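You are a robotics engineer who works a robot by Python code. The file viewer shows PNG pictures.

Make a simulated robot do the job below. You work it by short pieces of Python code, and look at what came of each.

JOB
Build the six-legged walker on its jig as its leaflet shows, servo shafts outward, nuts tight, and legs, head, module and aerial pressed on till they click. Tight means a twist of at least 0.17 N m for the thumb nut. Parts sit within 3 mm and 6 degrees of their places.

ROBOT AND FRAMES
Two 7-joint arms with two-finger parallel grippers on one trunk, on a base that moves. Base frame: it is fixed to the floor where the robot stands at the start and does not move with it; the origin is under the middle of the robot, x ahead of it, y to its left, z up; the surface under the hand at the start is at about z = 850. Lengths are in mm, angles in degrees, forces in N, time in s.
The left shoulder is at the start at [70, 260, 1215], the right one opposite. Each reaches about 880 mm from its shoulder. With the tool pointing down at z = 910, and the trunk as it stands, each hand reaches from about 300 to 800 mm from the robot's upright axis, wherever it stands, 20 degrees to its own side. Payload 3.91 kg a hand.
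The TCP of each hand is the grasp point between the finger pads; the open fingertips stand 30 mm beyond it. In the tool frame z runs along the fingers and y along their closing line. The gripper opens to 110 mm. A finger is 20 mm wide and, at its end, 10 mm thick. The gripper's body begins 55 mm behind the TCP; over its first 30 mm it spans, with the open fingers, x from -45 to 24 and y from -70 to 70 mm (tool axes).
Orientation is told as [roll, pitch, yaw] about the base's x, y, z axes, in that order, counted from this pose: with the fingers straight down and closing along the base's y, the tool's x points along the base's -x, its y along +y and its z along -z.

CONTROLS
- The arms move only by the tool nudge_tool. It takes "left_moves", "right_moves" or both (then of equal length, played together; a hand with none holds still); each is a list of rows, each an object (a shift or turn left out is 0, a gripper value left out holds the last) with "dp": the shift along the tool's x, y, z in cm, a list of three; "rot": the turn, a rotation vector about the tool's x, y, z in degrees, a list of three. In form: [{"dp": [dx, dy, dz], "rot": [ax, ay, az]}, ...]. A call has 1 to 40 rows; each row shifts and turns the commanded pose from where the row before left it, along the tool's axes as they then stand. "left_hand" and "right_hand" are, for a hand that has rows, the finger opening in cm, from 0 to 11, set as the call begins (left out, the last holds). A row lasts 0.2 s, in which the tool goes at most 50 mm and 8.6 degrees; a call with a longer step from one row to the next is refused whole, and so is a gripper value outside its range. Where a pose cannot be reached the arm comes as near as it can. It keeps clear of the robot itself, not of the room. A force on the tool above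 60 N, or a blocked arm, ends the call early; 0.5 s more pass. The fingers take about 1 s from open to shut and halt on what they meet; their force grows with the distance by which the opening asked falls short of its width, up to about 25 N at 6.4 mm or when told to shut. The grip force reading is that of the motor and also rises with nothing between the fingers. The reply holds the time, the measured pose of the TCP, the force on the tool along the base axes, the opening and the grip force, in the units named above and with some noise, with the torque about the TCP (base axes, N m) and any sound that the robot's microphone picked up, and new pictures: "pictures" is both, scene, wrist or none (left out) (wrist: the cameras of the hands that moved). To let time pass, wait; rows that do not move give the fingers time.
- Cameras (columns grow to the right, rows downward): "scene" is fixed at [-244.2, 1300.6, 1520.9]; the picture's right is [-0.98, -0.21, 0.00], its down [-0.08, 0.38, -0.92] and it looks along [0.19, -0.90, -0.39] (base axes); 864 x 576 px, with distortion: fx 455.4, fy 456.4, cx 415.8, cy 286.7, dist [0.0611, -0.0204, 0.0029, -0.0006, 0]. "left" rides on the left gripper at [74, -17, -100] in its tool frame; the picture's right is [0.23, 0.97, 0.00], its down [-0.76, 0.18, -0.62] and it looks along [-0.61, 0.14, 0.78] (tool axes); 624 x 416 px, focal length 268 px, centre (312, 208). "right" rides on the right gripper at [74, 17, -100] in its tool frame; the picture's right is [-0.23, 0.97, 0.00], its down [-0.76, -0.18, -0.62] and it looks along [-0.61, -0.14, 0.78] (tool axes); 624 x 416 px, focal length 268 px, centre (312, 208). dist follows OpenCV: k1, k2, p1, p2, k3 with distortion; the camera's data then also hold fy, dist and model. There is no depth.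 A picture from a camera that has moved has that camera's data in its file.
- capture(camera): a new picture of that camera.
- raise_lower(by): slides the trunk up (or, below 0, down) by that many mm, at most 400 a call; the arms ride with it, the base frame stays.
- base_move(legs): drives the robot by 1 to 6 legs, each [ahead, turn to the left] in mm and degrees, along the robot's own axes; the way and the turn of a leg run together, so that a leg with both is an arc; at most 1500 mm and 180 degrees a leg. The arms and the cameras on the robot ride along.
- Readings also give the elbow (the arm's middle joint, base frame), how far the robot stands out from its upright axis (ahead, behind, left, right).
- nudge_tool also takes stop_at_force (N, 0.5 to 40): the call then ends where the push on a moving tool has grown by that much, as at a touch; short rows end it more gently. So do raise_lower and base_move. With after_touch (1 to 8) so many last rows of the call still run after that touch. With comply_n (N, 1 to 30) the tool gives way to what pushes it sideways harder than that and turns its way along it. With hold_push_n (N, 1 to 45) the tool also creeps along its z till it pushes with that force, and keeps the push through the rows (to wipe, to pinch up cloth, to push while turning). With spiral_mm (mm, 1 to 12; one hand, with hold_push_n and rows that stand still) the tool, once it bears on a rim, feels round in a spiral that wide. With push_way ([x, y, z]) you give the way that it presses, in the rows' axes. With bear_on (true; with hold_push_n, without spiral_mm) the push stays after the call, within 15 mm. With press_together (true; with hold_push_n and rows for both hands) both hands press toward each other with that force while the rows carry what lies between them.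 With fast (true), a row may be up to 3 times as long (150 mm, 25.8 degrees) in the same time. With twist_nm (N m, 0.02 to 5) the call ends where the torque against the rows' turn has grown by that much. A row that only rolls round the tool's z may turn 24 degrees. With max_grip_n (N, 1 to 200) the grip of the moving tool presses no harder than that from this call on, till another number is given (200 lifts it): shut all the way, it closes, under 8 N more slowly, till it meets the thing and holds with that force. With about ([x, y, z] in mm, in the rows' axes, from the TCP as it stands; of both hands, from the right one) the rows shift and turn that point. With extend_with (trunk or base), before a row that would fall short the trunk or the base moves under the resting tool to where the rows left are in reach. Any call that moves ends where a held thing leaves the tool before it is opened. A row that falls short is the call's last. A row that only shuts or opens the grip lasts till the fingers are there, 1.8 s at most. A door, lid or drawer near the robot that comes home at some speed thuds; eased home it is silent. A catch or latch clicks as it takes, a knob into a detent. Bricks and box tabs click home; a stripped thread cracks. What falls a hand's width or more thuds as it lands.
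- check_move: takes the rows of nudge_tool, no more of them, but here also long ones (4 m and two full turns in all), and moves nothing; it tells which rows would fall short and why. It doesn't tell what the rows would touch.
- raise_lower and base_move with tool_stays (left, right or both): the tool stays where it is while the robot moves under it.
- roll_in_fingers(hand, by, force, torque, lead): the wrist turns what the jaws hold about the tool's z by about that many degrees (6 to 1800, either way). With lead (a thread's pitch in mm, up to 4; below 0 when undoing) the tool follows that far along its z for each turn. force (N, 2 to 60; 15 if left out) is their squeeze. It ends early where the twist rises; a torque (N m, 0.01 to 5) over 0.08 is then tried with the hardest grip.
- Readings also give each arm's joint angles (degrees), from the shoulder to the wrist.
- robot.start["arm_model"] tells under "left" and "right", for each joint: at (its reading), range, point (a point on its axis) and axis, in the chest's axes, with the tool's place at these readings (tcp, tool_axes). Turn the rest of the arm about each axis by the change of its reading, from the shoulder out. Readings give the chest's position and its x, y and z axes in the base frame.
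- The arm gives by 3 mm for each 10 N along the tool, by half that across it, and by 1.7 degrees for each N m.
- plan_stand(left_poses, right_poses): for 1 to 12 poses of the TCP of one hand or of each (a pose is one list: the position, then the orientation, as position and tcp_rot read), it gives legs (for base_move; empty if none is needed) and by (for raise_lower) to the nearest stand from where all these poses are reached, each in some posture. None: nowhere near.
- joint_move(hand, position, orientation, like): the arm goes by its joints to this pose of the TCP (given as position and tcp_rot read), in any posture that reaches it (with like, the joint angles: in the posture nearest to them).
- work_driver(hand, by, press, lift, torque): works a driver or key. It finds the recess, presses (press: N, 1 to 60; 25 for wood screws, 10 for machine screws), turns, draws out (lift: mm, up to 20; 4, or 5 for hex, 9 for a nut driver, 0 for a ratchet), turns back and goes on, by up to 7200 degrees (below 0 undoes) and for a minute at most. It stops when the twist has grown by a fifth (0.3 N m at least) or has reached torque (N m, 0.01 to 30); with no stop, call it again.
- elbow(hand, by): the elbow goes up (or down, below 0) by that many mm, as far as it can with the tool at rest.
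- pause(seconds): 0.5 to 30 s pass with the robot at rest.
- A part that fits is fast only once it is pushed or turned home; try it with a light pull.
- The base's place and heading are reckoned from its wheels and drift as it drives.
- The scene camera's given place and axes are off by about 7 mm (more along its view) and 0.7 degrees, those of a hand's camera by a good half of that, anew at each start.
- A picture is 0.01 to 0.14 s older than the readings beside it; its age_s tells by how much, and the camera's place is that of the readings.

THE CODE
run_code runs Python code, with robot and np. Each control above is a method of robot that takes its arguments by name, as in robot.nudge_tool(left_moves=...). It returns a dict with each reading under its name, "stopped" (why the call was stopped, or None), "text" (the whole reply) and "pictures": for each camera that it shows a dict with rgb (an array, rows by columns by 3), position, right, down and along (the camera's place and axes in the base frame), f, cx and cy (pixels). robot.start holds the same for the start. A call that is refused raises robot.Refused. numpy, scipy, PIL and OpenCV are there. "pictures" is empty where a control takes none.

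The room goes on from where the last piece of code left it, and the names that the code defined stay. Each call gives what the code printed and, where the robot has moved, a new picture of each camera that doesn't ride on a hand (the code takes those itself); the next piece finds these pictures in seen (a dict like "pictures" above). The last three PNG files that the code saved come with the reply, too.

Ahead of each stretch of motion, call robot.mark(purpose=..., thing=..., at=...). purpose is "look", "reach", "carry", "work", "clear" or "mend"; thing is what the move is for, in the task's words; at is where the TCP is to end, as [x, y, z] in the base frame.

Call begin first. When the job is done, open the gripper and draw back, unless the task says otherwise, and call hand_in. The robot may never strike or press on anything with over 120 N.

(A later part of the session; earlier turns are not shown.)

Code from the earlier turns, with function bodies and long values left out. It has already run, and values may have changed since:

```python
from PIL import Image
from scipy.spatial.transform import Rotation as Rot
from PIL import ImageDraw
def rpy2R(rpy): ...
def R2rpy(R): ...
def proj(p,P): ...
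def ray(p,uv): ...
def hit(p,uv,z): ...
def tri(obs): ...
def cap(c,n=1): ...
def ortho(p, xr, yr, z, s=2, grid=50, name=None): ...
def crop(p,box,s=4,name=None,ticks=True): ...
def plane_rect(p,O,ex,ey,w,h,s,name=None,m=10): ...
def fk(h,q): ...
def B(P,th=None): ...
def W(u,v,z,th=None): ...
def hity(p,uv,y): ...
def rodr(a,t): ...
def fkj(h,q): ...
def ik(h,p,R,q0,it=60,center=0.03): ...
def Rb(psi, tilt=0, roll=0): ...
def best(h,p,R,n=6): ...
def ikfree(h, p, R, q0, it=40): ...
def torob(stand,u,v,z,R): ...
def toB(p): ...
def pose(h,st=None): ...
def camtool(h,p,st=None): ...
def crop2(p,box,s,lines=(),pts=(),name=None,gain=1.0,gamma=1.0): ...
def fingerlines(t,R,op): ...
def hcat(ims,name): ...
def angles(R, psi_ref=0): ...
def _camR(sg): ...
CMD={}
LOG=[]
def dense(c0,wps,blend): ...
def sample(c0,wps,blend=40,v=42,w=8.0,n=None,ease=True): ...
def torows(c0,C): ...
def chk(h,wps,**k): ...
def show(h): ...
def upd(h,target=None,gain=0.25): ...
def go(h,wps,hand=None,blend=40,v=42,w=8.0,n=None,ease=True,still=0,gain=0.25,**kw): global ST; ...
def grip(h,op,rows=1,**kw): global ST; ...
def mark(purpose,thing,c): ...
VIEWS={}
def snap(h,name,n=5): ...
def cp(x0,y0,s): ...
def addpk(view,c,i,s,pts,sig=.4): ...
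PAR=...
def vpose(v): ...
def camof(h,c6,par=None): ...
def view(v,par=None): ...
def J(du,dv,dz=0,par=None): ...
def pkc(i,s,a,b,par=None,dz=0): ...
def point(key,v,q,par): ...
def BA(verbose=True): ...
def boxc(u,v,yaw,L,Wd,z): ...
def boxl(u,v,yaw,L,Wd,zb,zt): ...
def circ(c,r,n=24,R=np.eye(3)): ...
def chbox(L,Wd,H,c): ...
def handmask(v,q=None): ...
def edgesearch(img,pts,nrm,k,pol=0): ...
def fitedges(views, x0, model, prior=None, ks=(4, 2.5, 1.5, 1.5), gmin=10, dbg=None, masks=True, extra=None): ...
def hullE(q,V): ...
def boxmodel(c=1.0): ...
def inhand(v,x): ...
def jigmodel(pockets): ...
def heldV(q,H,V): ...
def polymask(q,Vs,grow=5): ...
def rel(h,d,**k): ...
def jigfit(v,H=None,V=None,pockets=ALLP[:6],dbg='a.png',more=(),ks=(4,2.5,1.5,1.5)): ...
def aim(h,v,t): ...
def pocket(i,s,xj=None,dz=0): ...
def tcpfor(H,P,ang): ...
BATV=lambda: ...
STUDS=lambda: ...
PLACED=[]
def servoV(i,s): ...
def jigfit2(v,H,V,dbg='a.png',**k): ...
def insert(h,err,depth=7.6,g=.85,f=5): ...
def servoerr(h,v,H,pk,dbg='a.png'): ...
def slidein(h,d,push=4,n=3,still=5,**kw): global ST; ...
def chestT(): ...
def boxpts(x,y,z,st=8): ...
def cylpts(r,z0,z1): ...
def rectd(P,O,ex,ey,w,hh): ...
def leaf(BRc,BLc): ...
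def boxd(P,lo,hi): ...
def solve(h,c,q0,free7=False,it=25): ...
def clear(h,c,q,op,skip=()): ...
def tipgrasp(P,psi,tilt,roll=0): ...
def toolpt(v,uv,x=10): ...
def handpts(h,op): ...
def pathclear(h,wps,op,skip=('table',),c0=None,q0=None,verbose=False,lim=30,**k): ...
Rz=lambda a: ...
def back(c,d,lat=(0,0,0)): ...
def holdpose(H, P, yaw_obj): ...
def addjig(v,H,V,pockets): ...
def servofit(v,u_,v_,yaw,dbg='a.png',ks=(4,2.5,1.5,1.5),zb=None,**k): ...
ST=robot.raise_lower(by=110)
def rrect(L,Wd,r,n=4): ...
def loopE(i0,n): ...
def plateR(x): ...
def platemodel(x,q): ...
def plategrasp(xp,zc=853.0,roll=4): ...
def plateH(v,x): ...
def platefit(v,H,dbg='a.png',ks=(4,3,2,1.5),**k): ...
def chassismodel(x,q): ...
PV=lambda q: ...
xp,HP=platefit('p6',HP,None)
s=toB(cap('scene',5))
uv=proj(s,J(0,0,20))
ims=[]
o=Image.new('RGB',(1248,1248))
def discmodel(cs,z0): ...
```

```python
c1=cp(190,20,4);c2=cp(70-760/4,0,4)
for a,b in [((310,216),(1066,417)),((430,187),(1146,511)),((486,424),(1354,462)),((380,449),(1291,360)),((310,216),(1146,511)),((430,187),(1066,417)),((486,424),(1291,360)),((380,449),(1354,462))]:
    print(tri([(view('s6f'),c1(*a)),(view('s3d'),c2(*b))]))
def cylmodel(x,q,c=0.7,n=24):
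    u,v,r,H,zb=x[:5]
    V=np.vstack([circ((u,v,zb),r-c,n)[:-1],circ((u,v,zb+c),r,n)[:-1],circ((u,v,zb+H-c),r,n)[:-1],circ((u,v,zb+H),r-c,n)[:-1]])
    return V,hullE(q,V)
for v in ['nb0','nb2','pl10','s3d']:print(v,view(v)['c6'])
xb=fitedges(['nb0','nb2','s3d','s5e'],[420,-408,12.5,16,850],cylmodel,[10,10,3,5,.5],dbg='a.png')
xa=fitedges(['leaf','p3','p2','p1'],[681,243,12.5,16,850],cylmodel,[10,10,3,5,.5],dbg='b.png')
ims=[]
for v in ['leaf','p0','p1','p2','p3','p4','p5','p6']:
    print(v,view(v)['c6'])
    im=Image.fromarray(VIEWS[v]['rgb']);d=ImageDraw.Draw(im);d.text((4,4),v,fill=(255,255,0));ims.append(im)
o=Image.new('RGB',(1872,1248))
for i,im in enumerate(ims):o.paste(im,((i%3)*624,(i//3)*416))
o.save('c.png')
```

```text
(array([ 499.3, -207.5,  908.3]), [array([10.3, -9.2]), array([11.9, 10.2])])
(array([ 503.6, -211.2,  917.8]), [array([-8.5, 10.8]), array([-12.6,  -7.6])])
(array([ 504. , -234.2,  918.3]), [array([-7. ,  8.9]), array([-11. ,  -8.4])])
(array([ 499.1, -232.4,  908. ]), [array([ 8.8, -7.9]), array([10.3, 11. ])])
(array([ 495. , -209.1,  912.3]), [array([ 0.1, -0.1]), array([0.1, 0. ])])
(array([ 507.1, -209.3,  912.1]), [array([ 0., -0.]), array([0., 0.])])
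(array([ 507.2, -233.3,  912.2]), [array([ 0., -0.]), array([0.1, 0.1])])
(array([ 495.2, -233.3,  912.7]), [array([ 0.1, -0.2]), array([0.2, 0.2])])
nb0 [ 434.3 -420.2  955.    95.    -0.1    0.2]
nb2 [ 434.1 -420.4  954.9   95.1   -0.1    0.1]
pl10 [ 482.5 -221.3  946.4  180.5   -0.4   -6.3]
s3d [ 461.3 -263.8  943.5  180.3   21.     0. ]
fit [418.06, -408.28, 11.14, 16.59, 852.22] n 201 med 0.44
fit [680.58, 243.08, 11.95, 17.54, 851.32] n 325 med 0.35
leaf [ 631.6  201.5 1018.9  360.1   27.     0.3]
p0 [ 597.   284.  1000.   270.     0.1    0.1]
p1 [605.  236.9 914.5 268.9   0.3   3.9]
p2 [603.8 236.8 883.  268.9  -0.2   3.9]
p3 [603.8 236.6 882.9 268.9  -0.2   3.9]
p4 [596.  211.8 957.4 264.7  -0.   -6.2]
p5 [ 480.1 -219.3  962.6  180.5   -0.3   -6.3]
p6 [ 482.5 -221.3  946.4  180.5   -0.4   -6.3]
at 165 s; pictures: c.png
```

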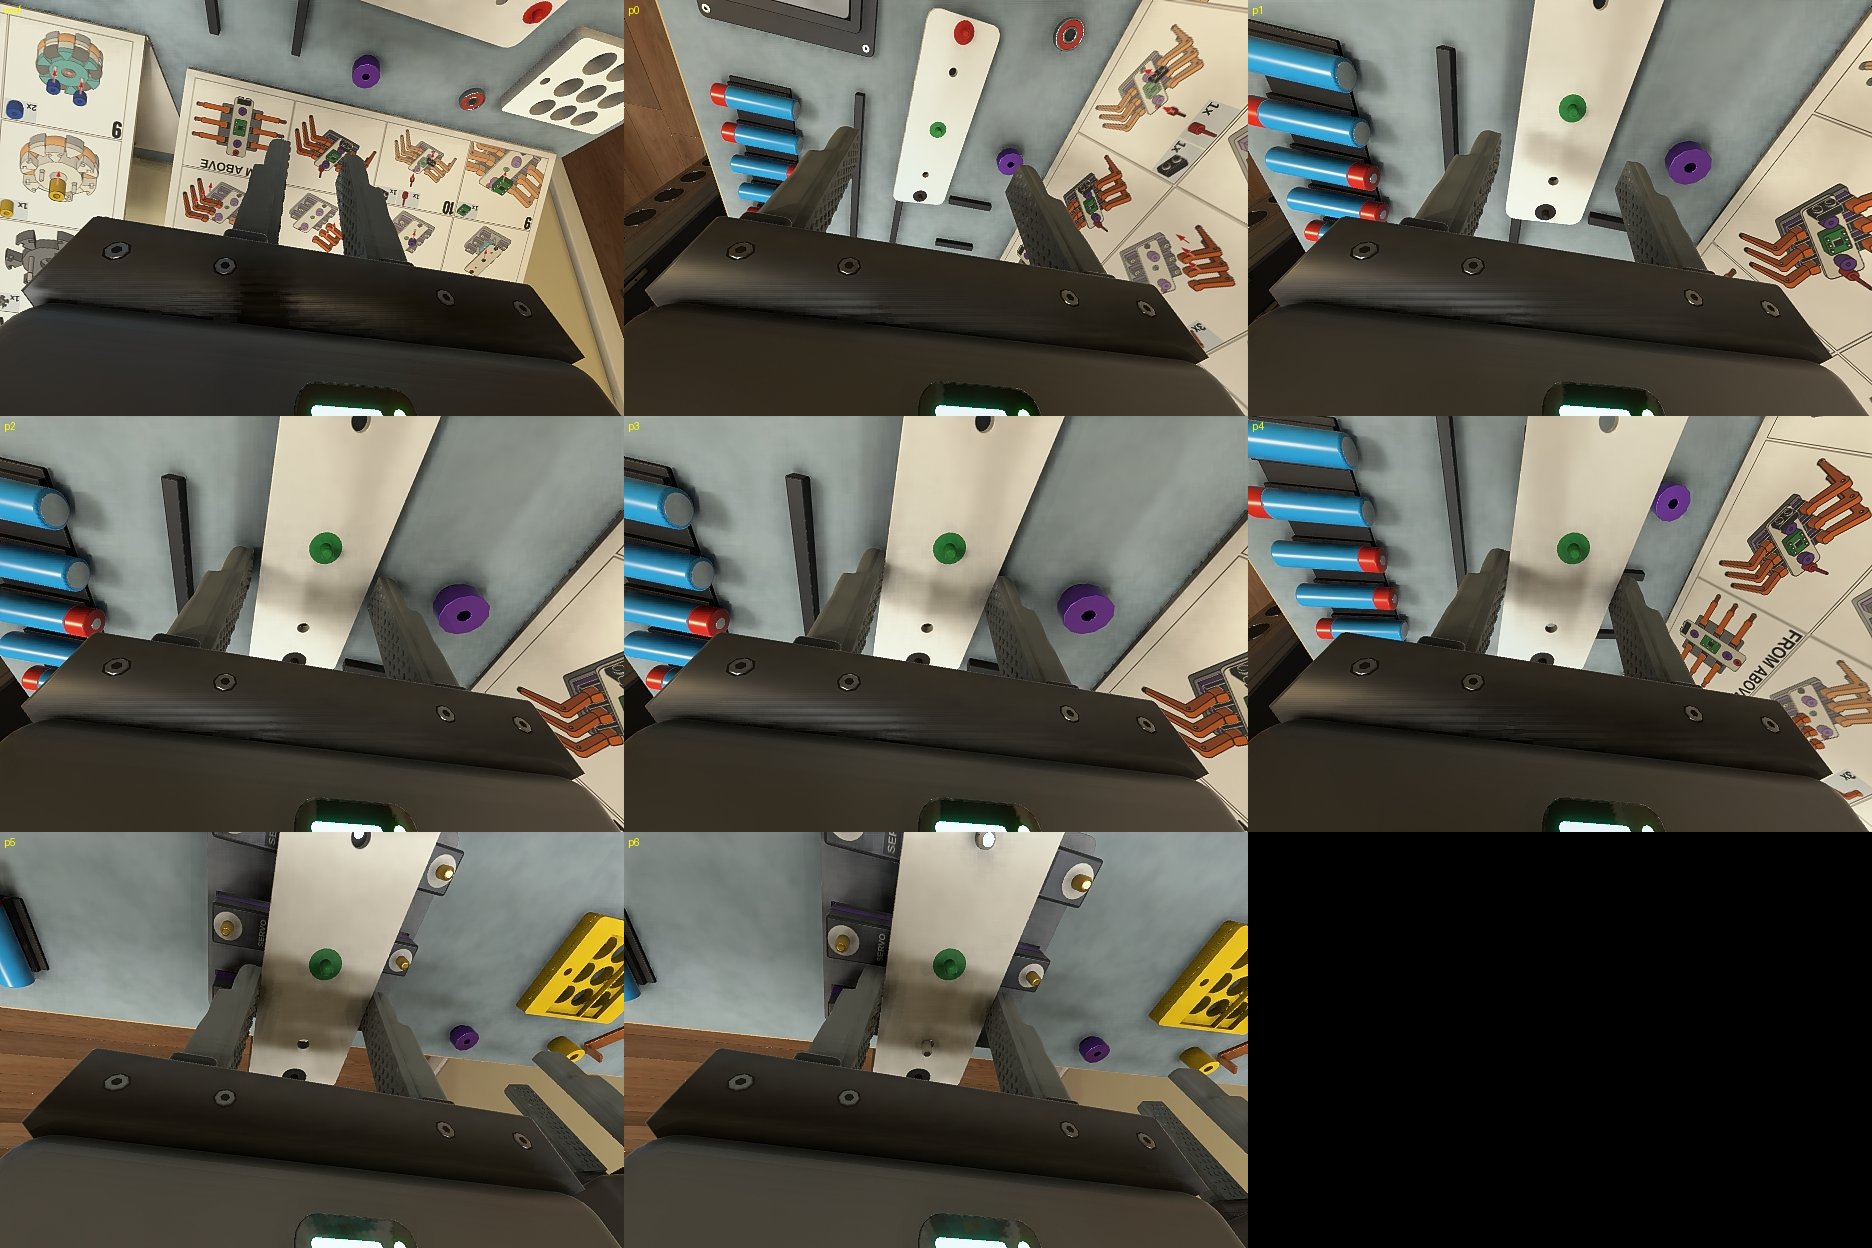

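```python
def around(v,P,r,s,lines=(),pts=(),gamma=.7):
    q=view(v) if isinstance(v,str) else v;uv=proj(q,np.array(P,float));box=(int(uv[0]-r),int(uv[1]-r),int(uv[0]+r),int(uv[1]+r));print(v if isinstance(v,str) else '',box,s)
    return crop2(q,box,s,lines,pts,gamma=gamma)
hcat([around('p3',(680.6,243,860),36,7),around('leaf',(680.6,243,860),21,12),around('s3d',(418,-408,860),31,8)],'a.png')
hcat([around('nb2',(418,-408,860),25,10),around('s5e',(418,-408,860),21,12),around('pl10',(418,-408,860),21,12)],'b.png')
hcat([crop2(view('p3'),(300,108,350,158),10,gamma=.6),crop2(view('leaf'),(513,-5,563,45),10,gamma=.6),crop2(view('p1'),(280,195,315,230),14,gamma=.5)],'c.png')
```

```text
p3 (422, 154, 494, 226) 7
leaf (344, 50, 386, 92) 12
s3d (494, 63, 556, 125) 8
nb2 (311, 113, 361, 163) 10
s5e (455, 139, 497, 181) 12
pl10 (444, 196, 486, 238) 12
at 165 s; pictures: a.png, b.png, c.png
```

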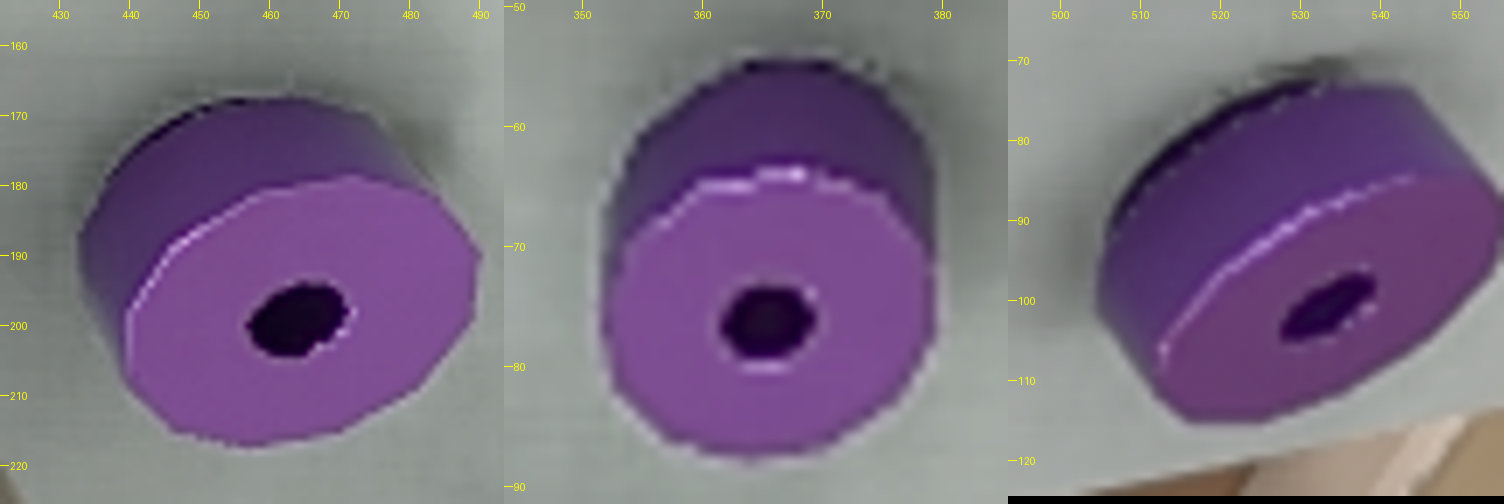

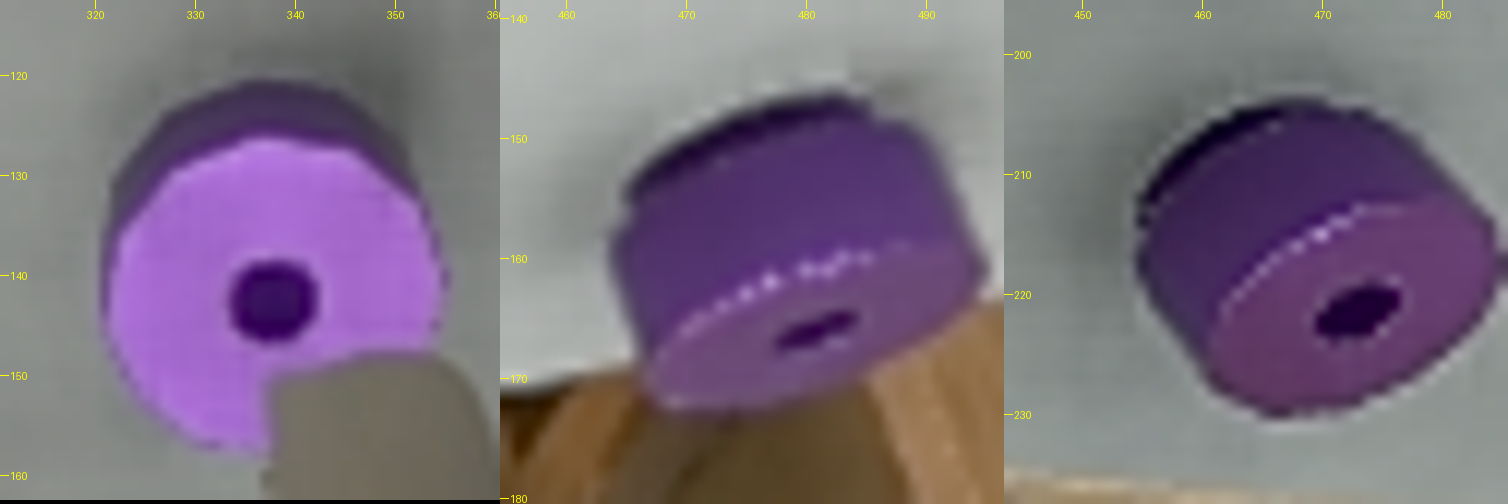

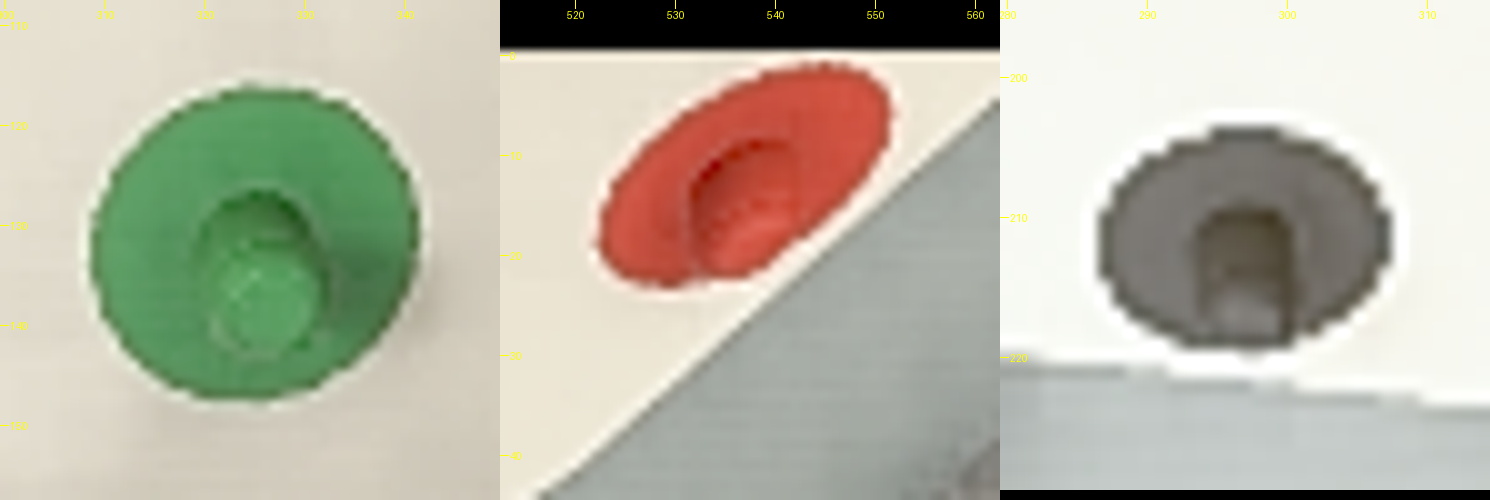

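```python
def height(q,base,top,z0):
    P=hit(q,base,z0);hs=np.arange(0,40,.1);e=[np.linalg.norm(proj(q,P+[0,0,h])-top) for h in hs];i=np.argmin(e);return P.round(1),hs[i].round(1),round(e[i],2)
print(height(view('p1'),(297.2,211.6),(297.6,217.4),858.1))
print(height(view('p3'),(325.3,131.8),(326.3,138.0),858.1))
print(height(view('leaf'),(537.3,12.1),(535.2,19.0),858.1))
def ngon(r,n,a0,z): return np.array([[r*np.cos(t),r*np.sin(t),z] for t in np.radians(a0+np.arange(n)*360/n)])
def nutV(x):
    a0,R,H,hb,rb,rh=x[3:9]
    return np.vstack([ngon(R,12,a0,0),ngon(rh,12,a0,0),ngon(R,12,a0,-H+hb),ngon(rb,24,0,-H)])
def polE(q,V,i0,n,s):
    uv=proj(q,V[i0:i0+n]);c=uv.mean(0);E=[]
    for a,b in loopE(0,n):
        d=uv[b]-uv[a];nn=np.array([d[1],-d[0]]);k=1 if nn@((uv[a]+uv[b])/2-c)>0 else -1
        E.append((a+i0,b+i0,s*k))
    return E
def nutmodel(x,q):
    V=nutV(x)
    if len(x)>9:V=V@Rot.from_rotvec([x[9],x[10],0],degrees=True).as_matrix().T
    V=V+x[:3]
    if q is None:return V,None
    E=[(int(a),int(b)) for a,b in hullE(q,V) if (a<36)==(b<36)]
    have={frozenset(e) for e in E}
    E+=[e for e in loopE(0,12) if frozenset(e) not in have]
    E+=polE(q,V,12,12,1)
    return V,E
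best=None
for a0 in (0,10,20):
    xa=fitedges(['p3','p1','leaf','p0'],[680.6,243,868.8,a0,12.2,17.5,4,9.5,3.2],nutmodel,[10,10,10,30,2,3,2,2,1],dbg='a.png')
for a0 in (0,10,20):
    xb=fitedges(['nb2','s3d','s5e'],[418,-408.3,868.8,a0,12.2,17.5,4,9.5,3.2],nutmodel,[10,10,10,30,2,3,2,2,1],dbg='b.png')
```

```text
(array([601.3, 178.8, 858.1]), np.float64(6.6), np.float64(1.37))
(array([603.3, 257.3, 858.1]), np.float64(7.5), np.float64(1.37))
(array([604.5, 339. , 858.1]), np.float64(5.9), np.float64(4.61))
fit [680.85, 242.96, 866.82, 4.71, 12.44, 15.84, 3.99, 9.3, 3.28] n 408 med 0.44
fit [680.78, 243.06, 867.02, 13.65, 12.37, 16.42, 4.46, 9.5, 3.29] n 432 med 0.44
fit [680.84, 243.04, 866.93, 14.13, 12.37, 16.5, 4.43, 9.5, 3.28] n 440 med 0.42
fit [418.44, -409.04, 867.3, -3.69, 12.54, 16.33, 19.18, 9.27, 3.09] n 241 med 0.27
fit [418.43, -409.1, 867.3, 8.46, 12.43, 16.25, 6.43, 9.38, 3.13] n 279 med 0.3
fit [418.44, -409.04, 867.31, 26.32, 12.53, 16.33, 18.38, 9.27, 3.09] n 245 med 0.27
at 165 s; pictures: b.png
```

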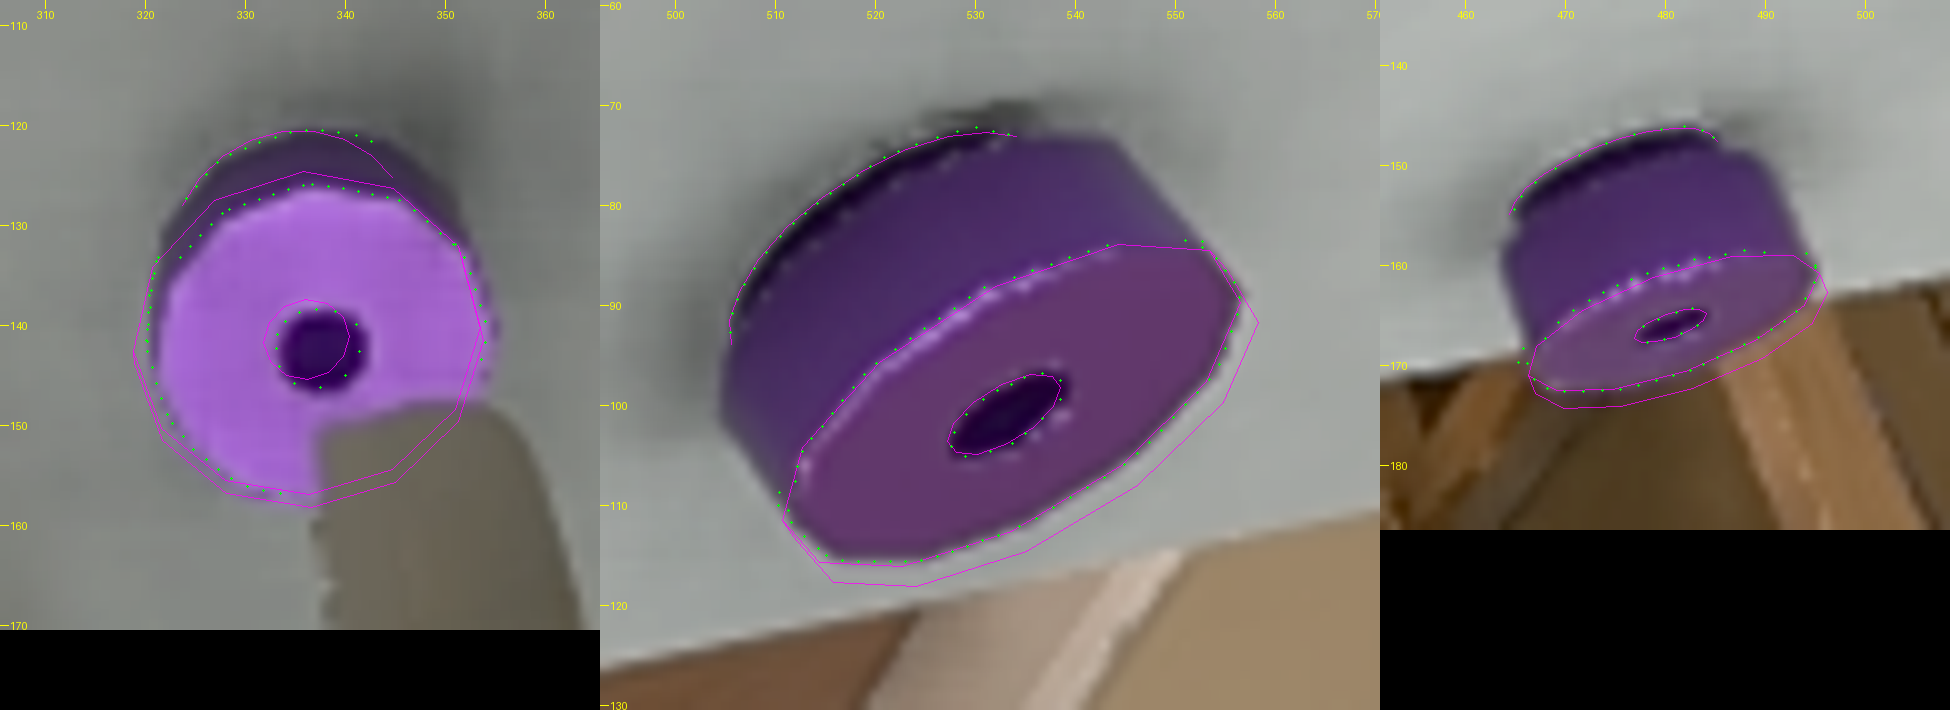

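```python
NUT=np.array([12.4,16.2,4.2,9.5,3.2])
def nutfit(vs,P,a0s=(0,10,20),dbg='a.png',pz=.05,ks=(4,2.5,1.5,1.5),**k):
    out=[]
    for a0 in a0s:
        out.append(fitedges(vs,np.r_[P,a0,NUT],nutmodel,[10,10,pz,30,.05,.05,.05,.05,.3],dbg=dbg,ks=ks,**k))
    return out
o=nutfit(['nb2'],[417.5,-408,867.3])
def go2(wl,wr,hl=None,hr=None,bl=40,br=40,v=42,w=8.0,gain=.25,check=False,**kw):
    global ST
    n=max(len(sample(CMD['left'],wl,bl,v,w)),len(sample(CMD['right'],wr,br,v,w)))
    Cl=sample(CMD['left'],wl,bl,v,w,n);Cr=sample(CMD['right'],wr,br,v,w,n);rl=torows(CMD['left'],Cl);rr=torows(CMD['right'],Cr)
    if check: print(n,robot.check_move(left_moves=rl[:40],right_moves=rr[:40])['text']);return
    for i in range(0,n,40):
        a={'left_moves':rl[i:i+40],'right_moves':rr[i:i+40]}
        if i==0:
            if hl is not None:a['left_hand']=hl/10
            if hr is not None:a['right_hand']=hr/10
        ST=robot.nudge_tool(**a,**kw);LOG.append(('both',(Cl[-1],Cr[-1]),ST))
        if ST['stopped']:break
    upd('left',Cl[-1],gain);upd('right',Cr[-1],gain);show('left');show('right')
wl=[[482.4,-220,990,180.5,0,-3],[660,200,985,262,0,0],[680.8,243,925,270,0,0]]
chk('left',wl);pathclear('left',wl,50)
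wr=[[420,-409.5,935,190,0,0],[417.8,-408.3,914,203.5,0,0]]
chk('right',wr+[[417.8,-408.3,888,203.5,0,0]]);q=pathclear('right',wr,40)
chk('right',wr+[[417.8,-408.3,888,203.5,0,0],[420,-405,930,215,0,0],[445,-330,985,290,0,0],[452.3,-223,990,360,0,0],[452.3,-223,960,360,0,0]])
```

```text
fit [417.31, -408.03, 867.3, -1.37, 12.16, 16.2, 4.2, 9.5, 3.27] n 93 med 0.11
fit [417.31, -408.04, 867.3, 5.02, 12.15, 16.2, 4.2, 9.5, 3.26] n 93 med 0.15
fit [417.3, -408.01, 867.3, 27.76, 12.18, 16.2, 4.2, 9.5, 3.27] n 93 med 0.11
16 every row is in reach
n 40 err 0.0 margin 14 qend [  80.   21. -114.   28.  -68.   19.    1.] {}
17 every row is in reach
n 19 err 0.0 margin 0 qend [  79.   15. -127.  139.  -70.  -36.   20.] {}
36 right hand would fall short: row 29, 30, 31, 32, 33, 34, 35, 36 (row 29: the arm would meet the other arm; short by 6.0 mm and 4.0 degrees; the last pose is in reach with the trunk moved by -350.0 mm; with extend_with the robot looks for a place from which the rows are in reach)
at 165 s; pictures: scene, a.png
```

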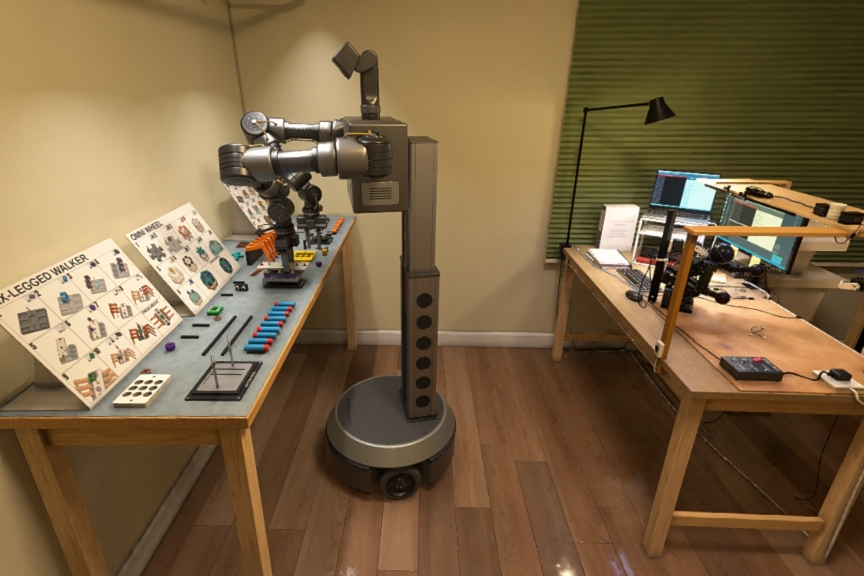

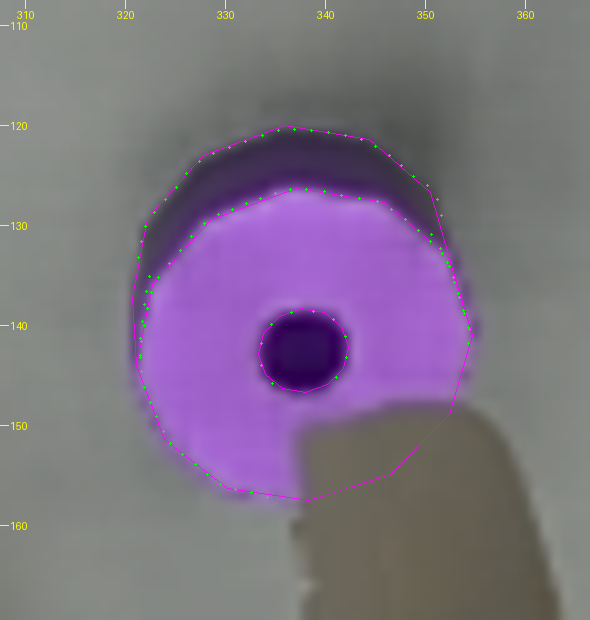

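```python
chk('left',wl+[[680.8,243,888,270,0,0]])
mark('clear','top plate',[483,-220,985])
c=CMD['left'].copy()
R=Rb(*c[3:])
C=sample(c,[c+[0.5,2,40,0,0,3]],v=16)
ST=robot.nudge_tool(left_moves=[{'dp':[0,0,0]}]*3+torows(c,C),left_hand=6.7);upd('left',C[-1]);show('left')
snap('left','pl11')
print(ST['stopped'])
Image.fromarray(VIEWS['pl11']['rgb']).resize((1248,832),Image.BICUBIC).save('a.png')
x,_=None,None
xp=fitedges(['pl11'],[504,-223,925,0.3,0,0,176,58.05,8.1,3.6,8.08,78],platemodel,[10,10,10,5,5,10,.02,.05,.1,.1,.1,.02],ks=(4,3,2,1.5),dbg='b.png')
x=fitedges(['pl11'],[1,-1,2,7.0,48],discmodel([(0,1),(0,-1),(1,-1),(1,1)],916.5),[10,10,10,1,2])
```

```text
17 every row is in reach
left t 167.8 meas [ 481.  -217.6  982.8  180.6   -0.4   -3.3] cmd [ 482.4 -218.7  985.8  180.5   -0.4   -3.3] F [ 0.1 -0.   0.1] M [-0.02, -0.01, -0.02] open 67.3 gf 0.0 q [93.5, -4.1, -113.8, 113.3, -63.3, -7.2, 13.5] stopped None
    ["left joints allow a turn about the tool's z of: [190.0, -160.0]"]
None
fit [503.32, -223.65, 925.29, 0.38, 0.03, 1.93, 176.0, 58.05, 8.12, 3.93, 8.07, 78.0] n 450 med 0.09
fit [0.67, -0.13, 2.65, 6.99, 48.2] n 150 med 0.15
at 168 s; pictures: scene, a.png, b.png
```

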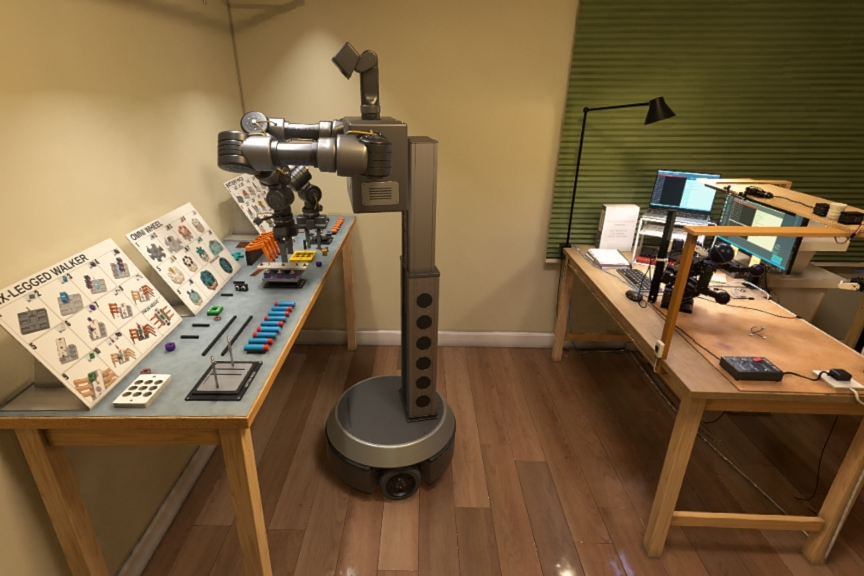

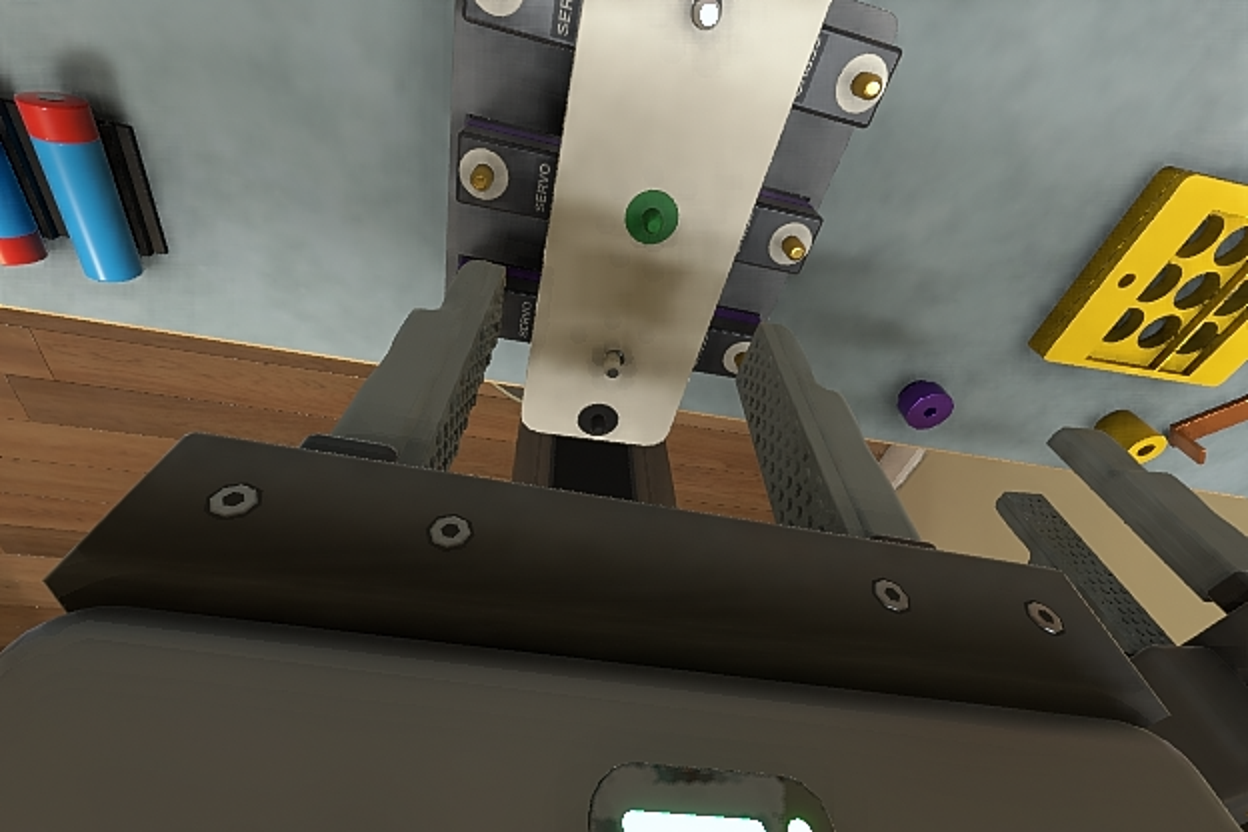

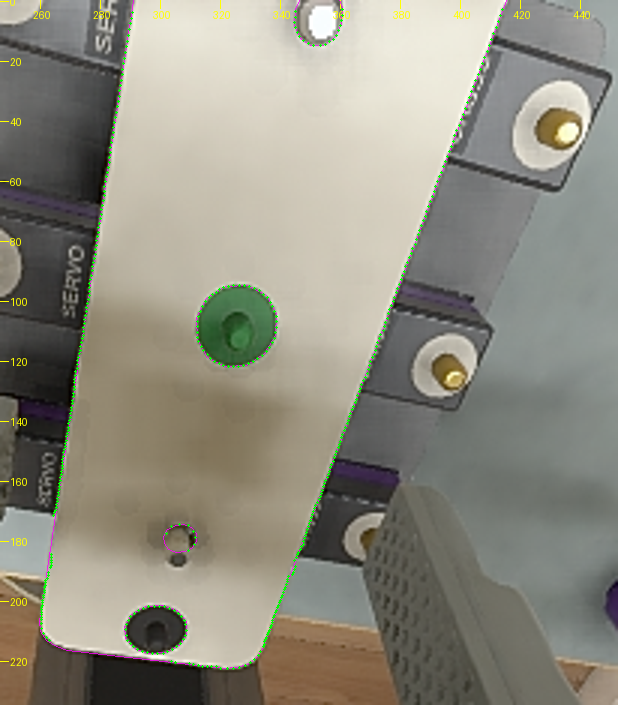

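```python
wl=[[660,200,985,262,0,0],[680.8,243,925,270,0,0]]
wr=[[419,-409.5,935,200,0,0],[417.4,-408.1,912,223,0,0]]
go2(wl,wr,check=True)
mark('reach','thumb nut',wr[-1])
go2(wl,wr,hl=42,hr=42,br=15)
snap('left','na0');snap('right','nb3')
oa=nutfit(['na0'],[680.8,243,867.3],a0s=(14,),dbg='a.png')
ob=nutfit(['nb3'],[417.4,-408.1,867.3],a0s=(-2,),dbg='b.png')
print(view('na0')['c6'],view('nb3')['c6'])
hcat([Image.fromarray(VIEWS[v]['rgb']) for v in('na0','nb3')],'c.png')
```

```text
19 every row is in reach
left t 172.1 meas [680.  242.1 925.9 269.8  -0.2  -0.2] cmd [680.6 242.8 925.2 269.9  -0.1  -0. ] F [ 0.3 -0.5  0.8] M [0.02, -0.01, -0.03] open 41.9 gf 0.1 q [83.7, 22.2, -125.7, 37.2, -59.9, 25.0, 11.5] stopped None
    ["left joints allow a turn about the tool's z of: [200.0, -180.0]", "right joints allow a turn about the tool's z of: [170.0, -170.0]"]
right t 172.1 meas [ 417.8 -410.6  911.4  223.3   -0.    -0.2] cmd [ 417.5 -408.7  911.9  223.1    0.    -0.1] F [ 0.7 -1.1  0.6] M [-0.01, 0.01, 0.0] open 41.9 gf 0.1 q [79.7, 14.0, -128.2, 139.2, -69.1, -36.9, 0.6] stopped None
    ["left joints allow a turn about the tool's z of: [200.0, -180.0]", "right joints allow a turn about the tool's z of: [170.0, -170.0]"]
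fit [679.89, 242.13, 867.3, 13.73, 12.18, 16.2, 4.2, 9.5, 3.38] n 128 med 0.13
fit [418.59, -408.66, 867.3, -0.99, 12.4, 16.17, 4.23, 9.5, 3.37] n 139 med 0.12
[680.9 242.  925.5 269.8  -0.2  -0.1] [ 416.8 -409.8  911.6  223.2    0.    -0.1]
at 172 s; pictures: scene, a.png, b.png, c.png
```

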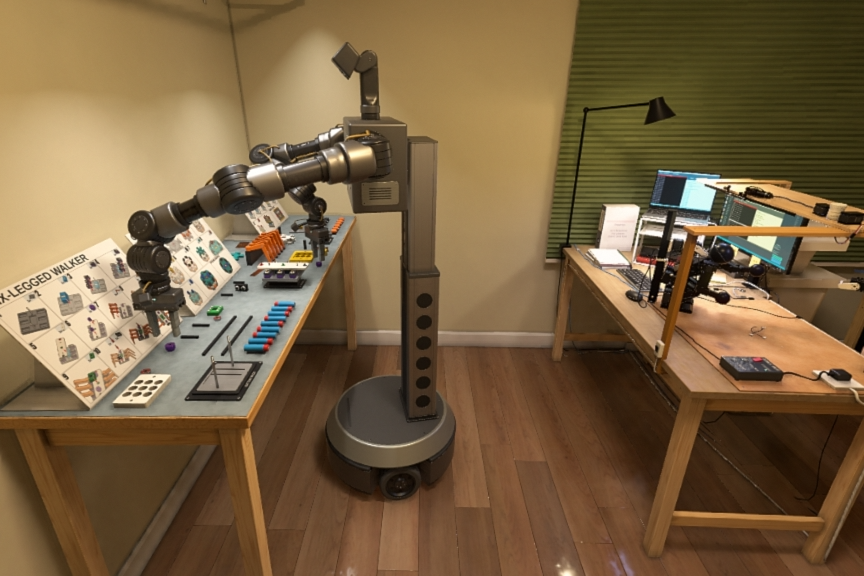

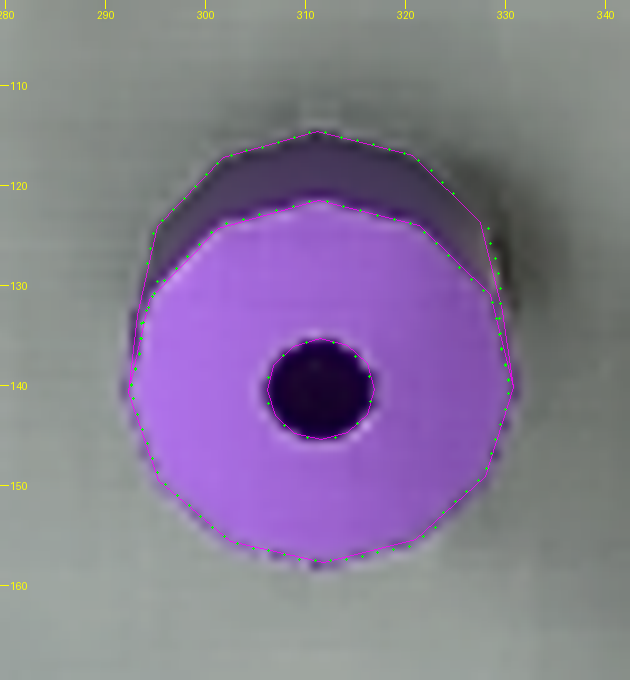

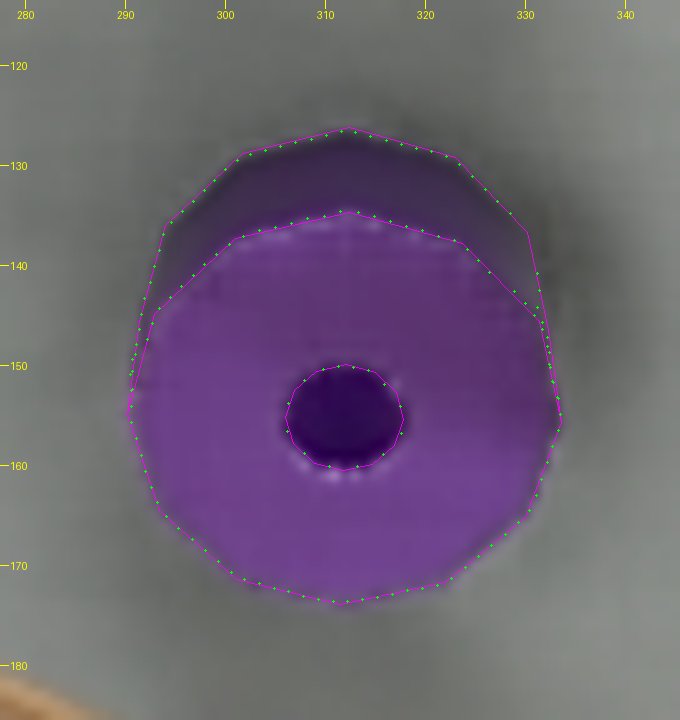

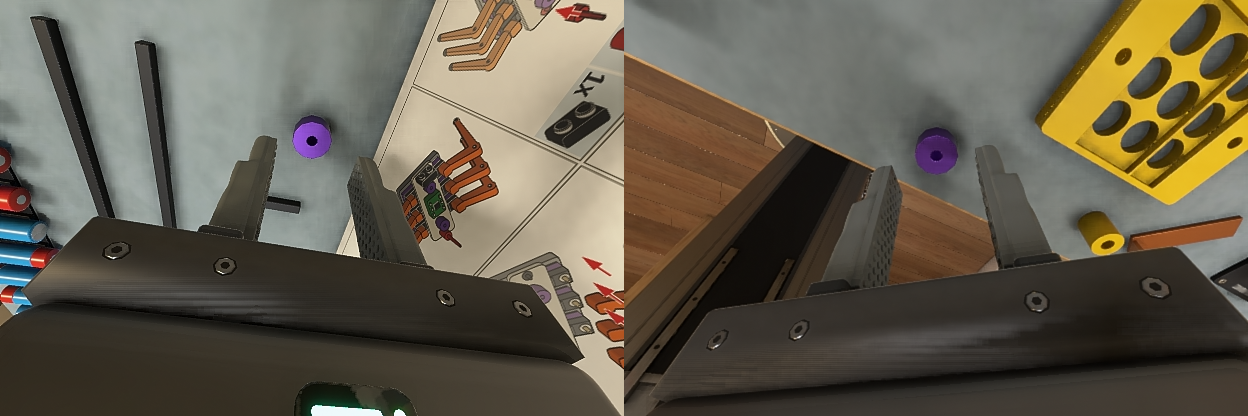

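```python
t=aim('right','nb3',[418.3,-408.7,888.2,224,0,0]);print(t)
mark('reach','thumb nut',t)
go('right',[t],v=9,stop_at_force=6,gain=0)
snap('right','nb4')
ob=nutfit(['nb4'],[418.5,-408.7,867.3],a0s=(-1,),dbg='b.png',pz=3)
print(view('nb4')['c6'])
Image.fromarray(VIEWS['nb4']['rgb']).resize((1248,832),Image.BICUBIC).save('a.png')
```

```text
[ 419.  -407.6  888.5  223.8   -0.     0. ]
right t 173.5 meas [ 418.4 -407.4  888.4  223.7    0.1   -0.2] cmd [ 419.  -407.6  888.5  223.8   -0.     0. ] F [ 0.8 -0.4  0.5] M [-0.0, -0.02, 0.01] open 41.9 gf 0.0 q [76.2, 15.5, -128.2, 134.7, -67.7, -38.4, -5.5] stopped None
    ["right joints allow a turn about the tool's z of: [180.0, -160.0]"]
fit [418.88, -408.37, 868.28, -0.4, 12.41, 16.19, 4.9, 9.5, 3.32] n 148 med 0.08
[ 418.5 -408.1  888.4  223.8    0.1   -0.1]
at 174 s; pictures: scene, b.png, a.png
```

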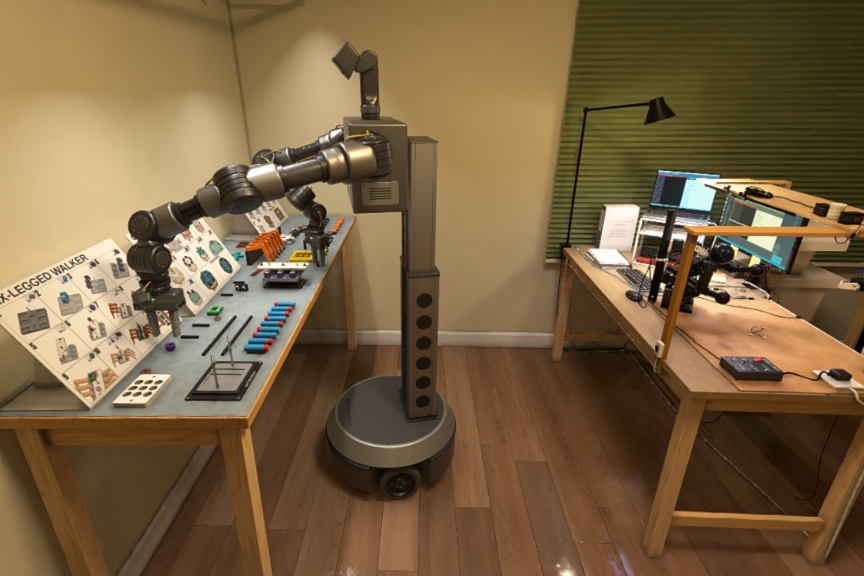

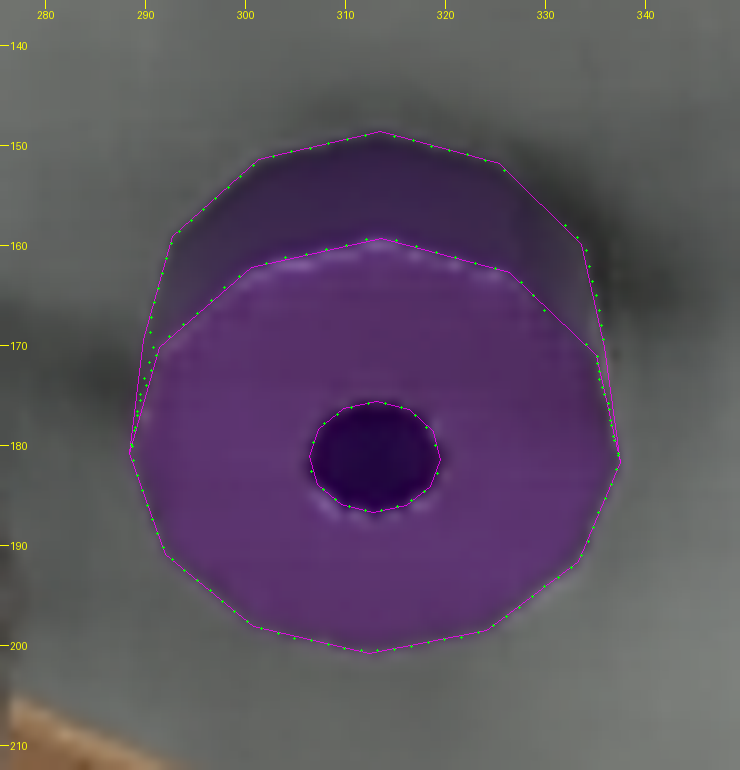

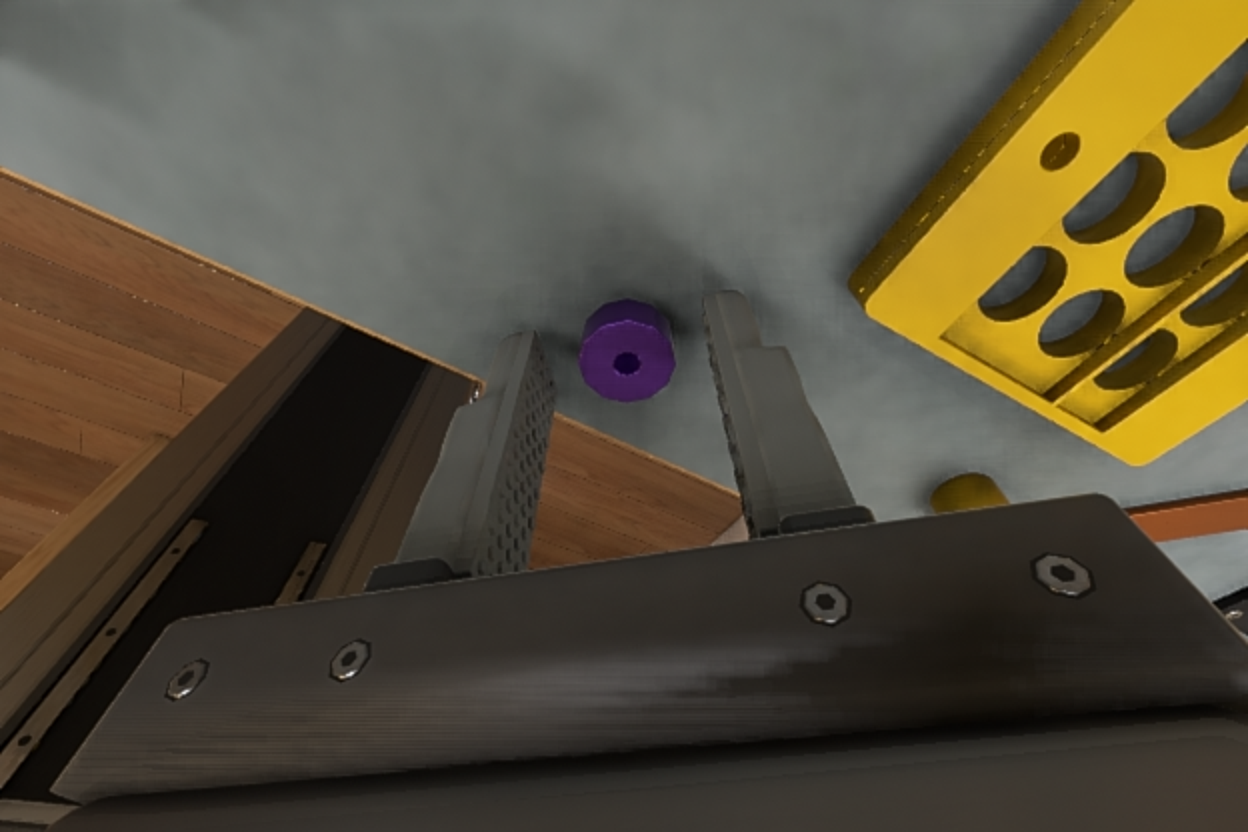

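```python
grip('right',0)
snap('right','nb5')
xb=nutfit(['nb5'],[418.7,-408.4,867.8],a0s=(-1,),dbg='b.png',pz=1)[0]
def inh(v,P):
    c6=view(v)['c6'];return Rb(*c6[3:]).T@(np.array(P[:3])-c6[:3])
HN=inh('nb5',xb);print('nut top in hand',HN)
S=J(-50,0)
wr=[[420,-405,945,232,0,0],[448,-300,992,310,0,0],[S[0],S[1],985,352,0,0],[S[0],S[1],977,355,0,0]]
chk('right',wr,blend=30);q=pathclear('right',wr,24)
```

```text
right t 174.3 meas [ 418.2 -407.6  888.1  223.7    0.1   -0.2] cmd [ 419.  -407.6  888.5  223.8   -0.     0. ] F [-0.6  0.   0. ] M [-0.03, 0.02, -0.01] open 23.1 gf 24.3 q [76.2, 15.6, -128.2, 134.7, -67.7, -38.4, -5.6] stopped None
    ["right joints allow a turn about the tool's z of: [180.0, -160.0]"]
fit [418.48, -408.34, 868.77, -1.06, 12.42, 15.37, 4.2, 9.5, 3.32] n 87 med 0.07
nut top in hand [-0.   0.1 19.4]
19 every row is in reach
n 24 err 0.0 margin 2 qend [  93.   -7. -115.  118.  -65.   -9. -131.] {}
at 174 s; pictures: scene, b.png
```

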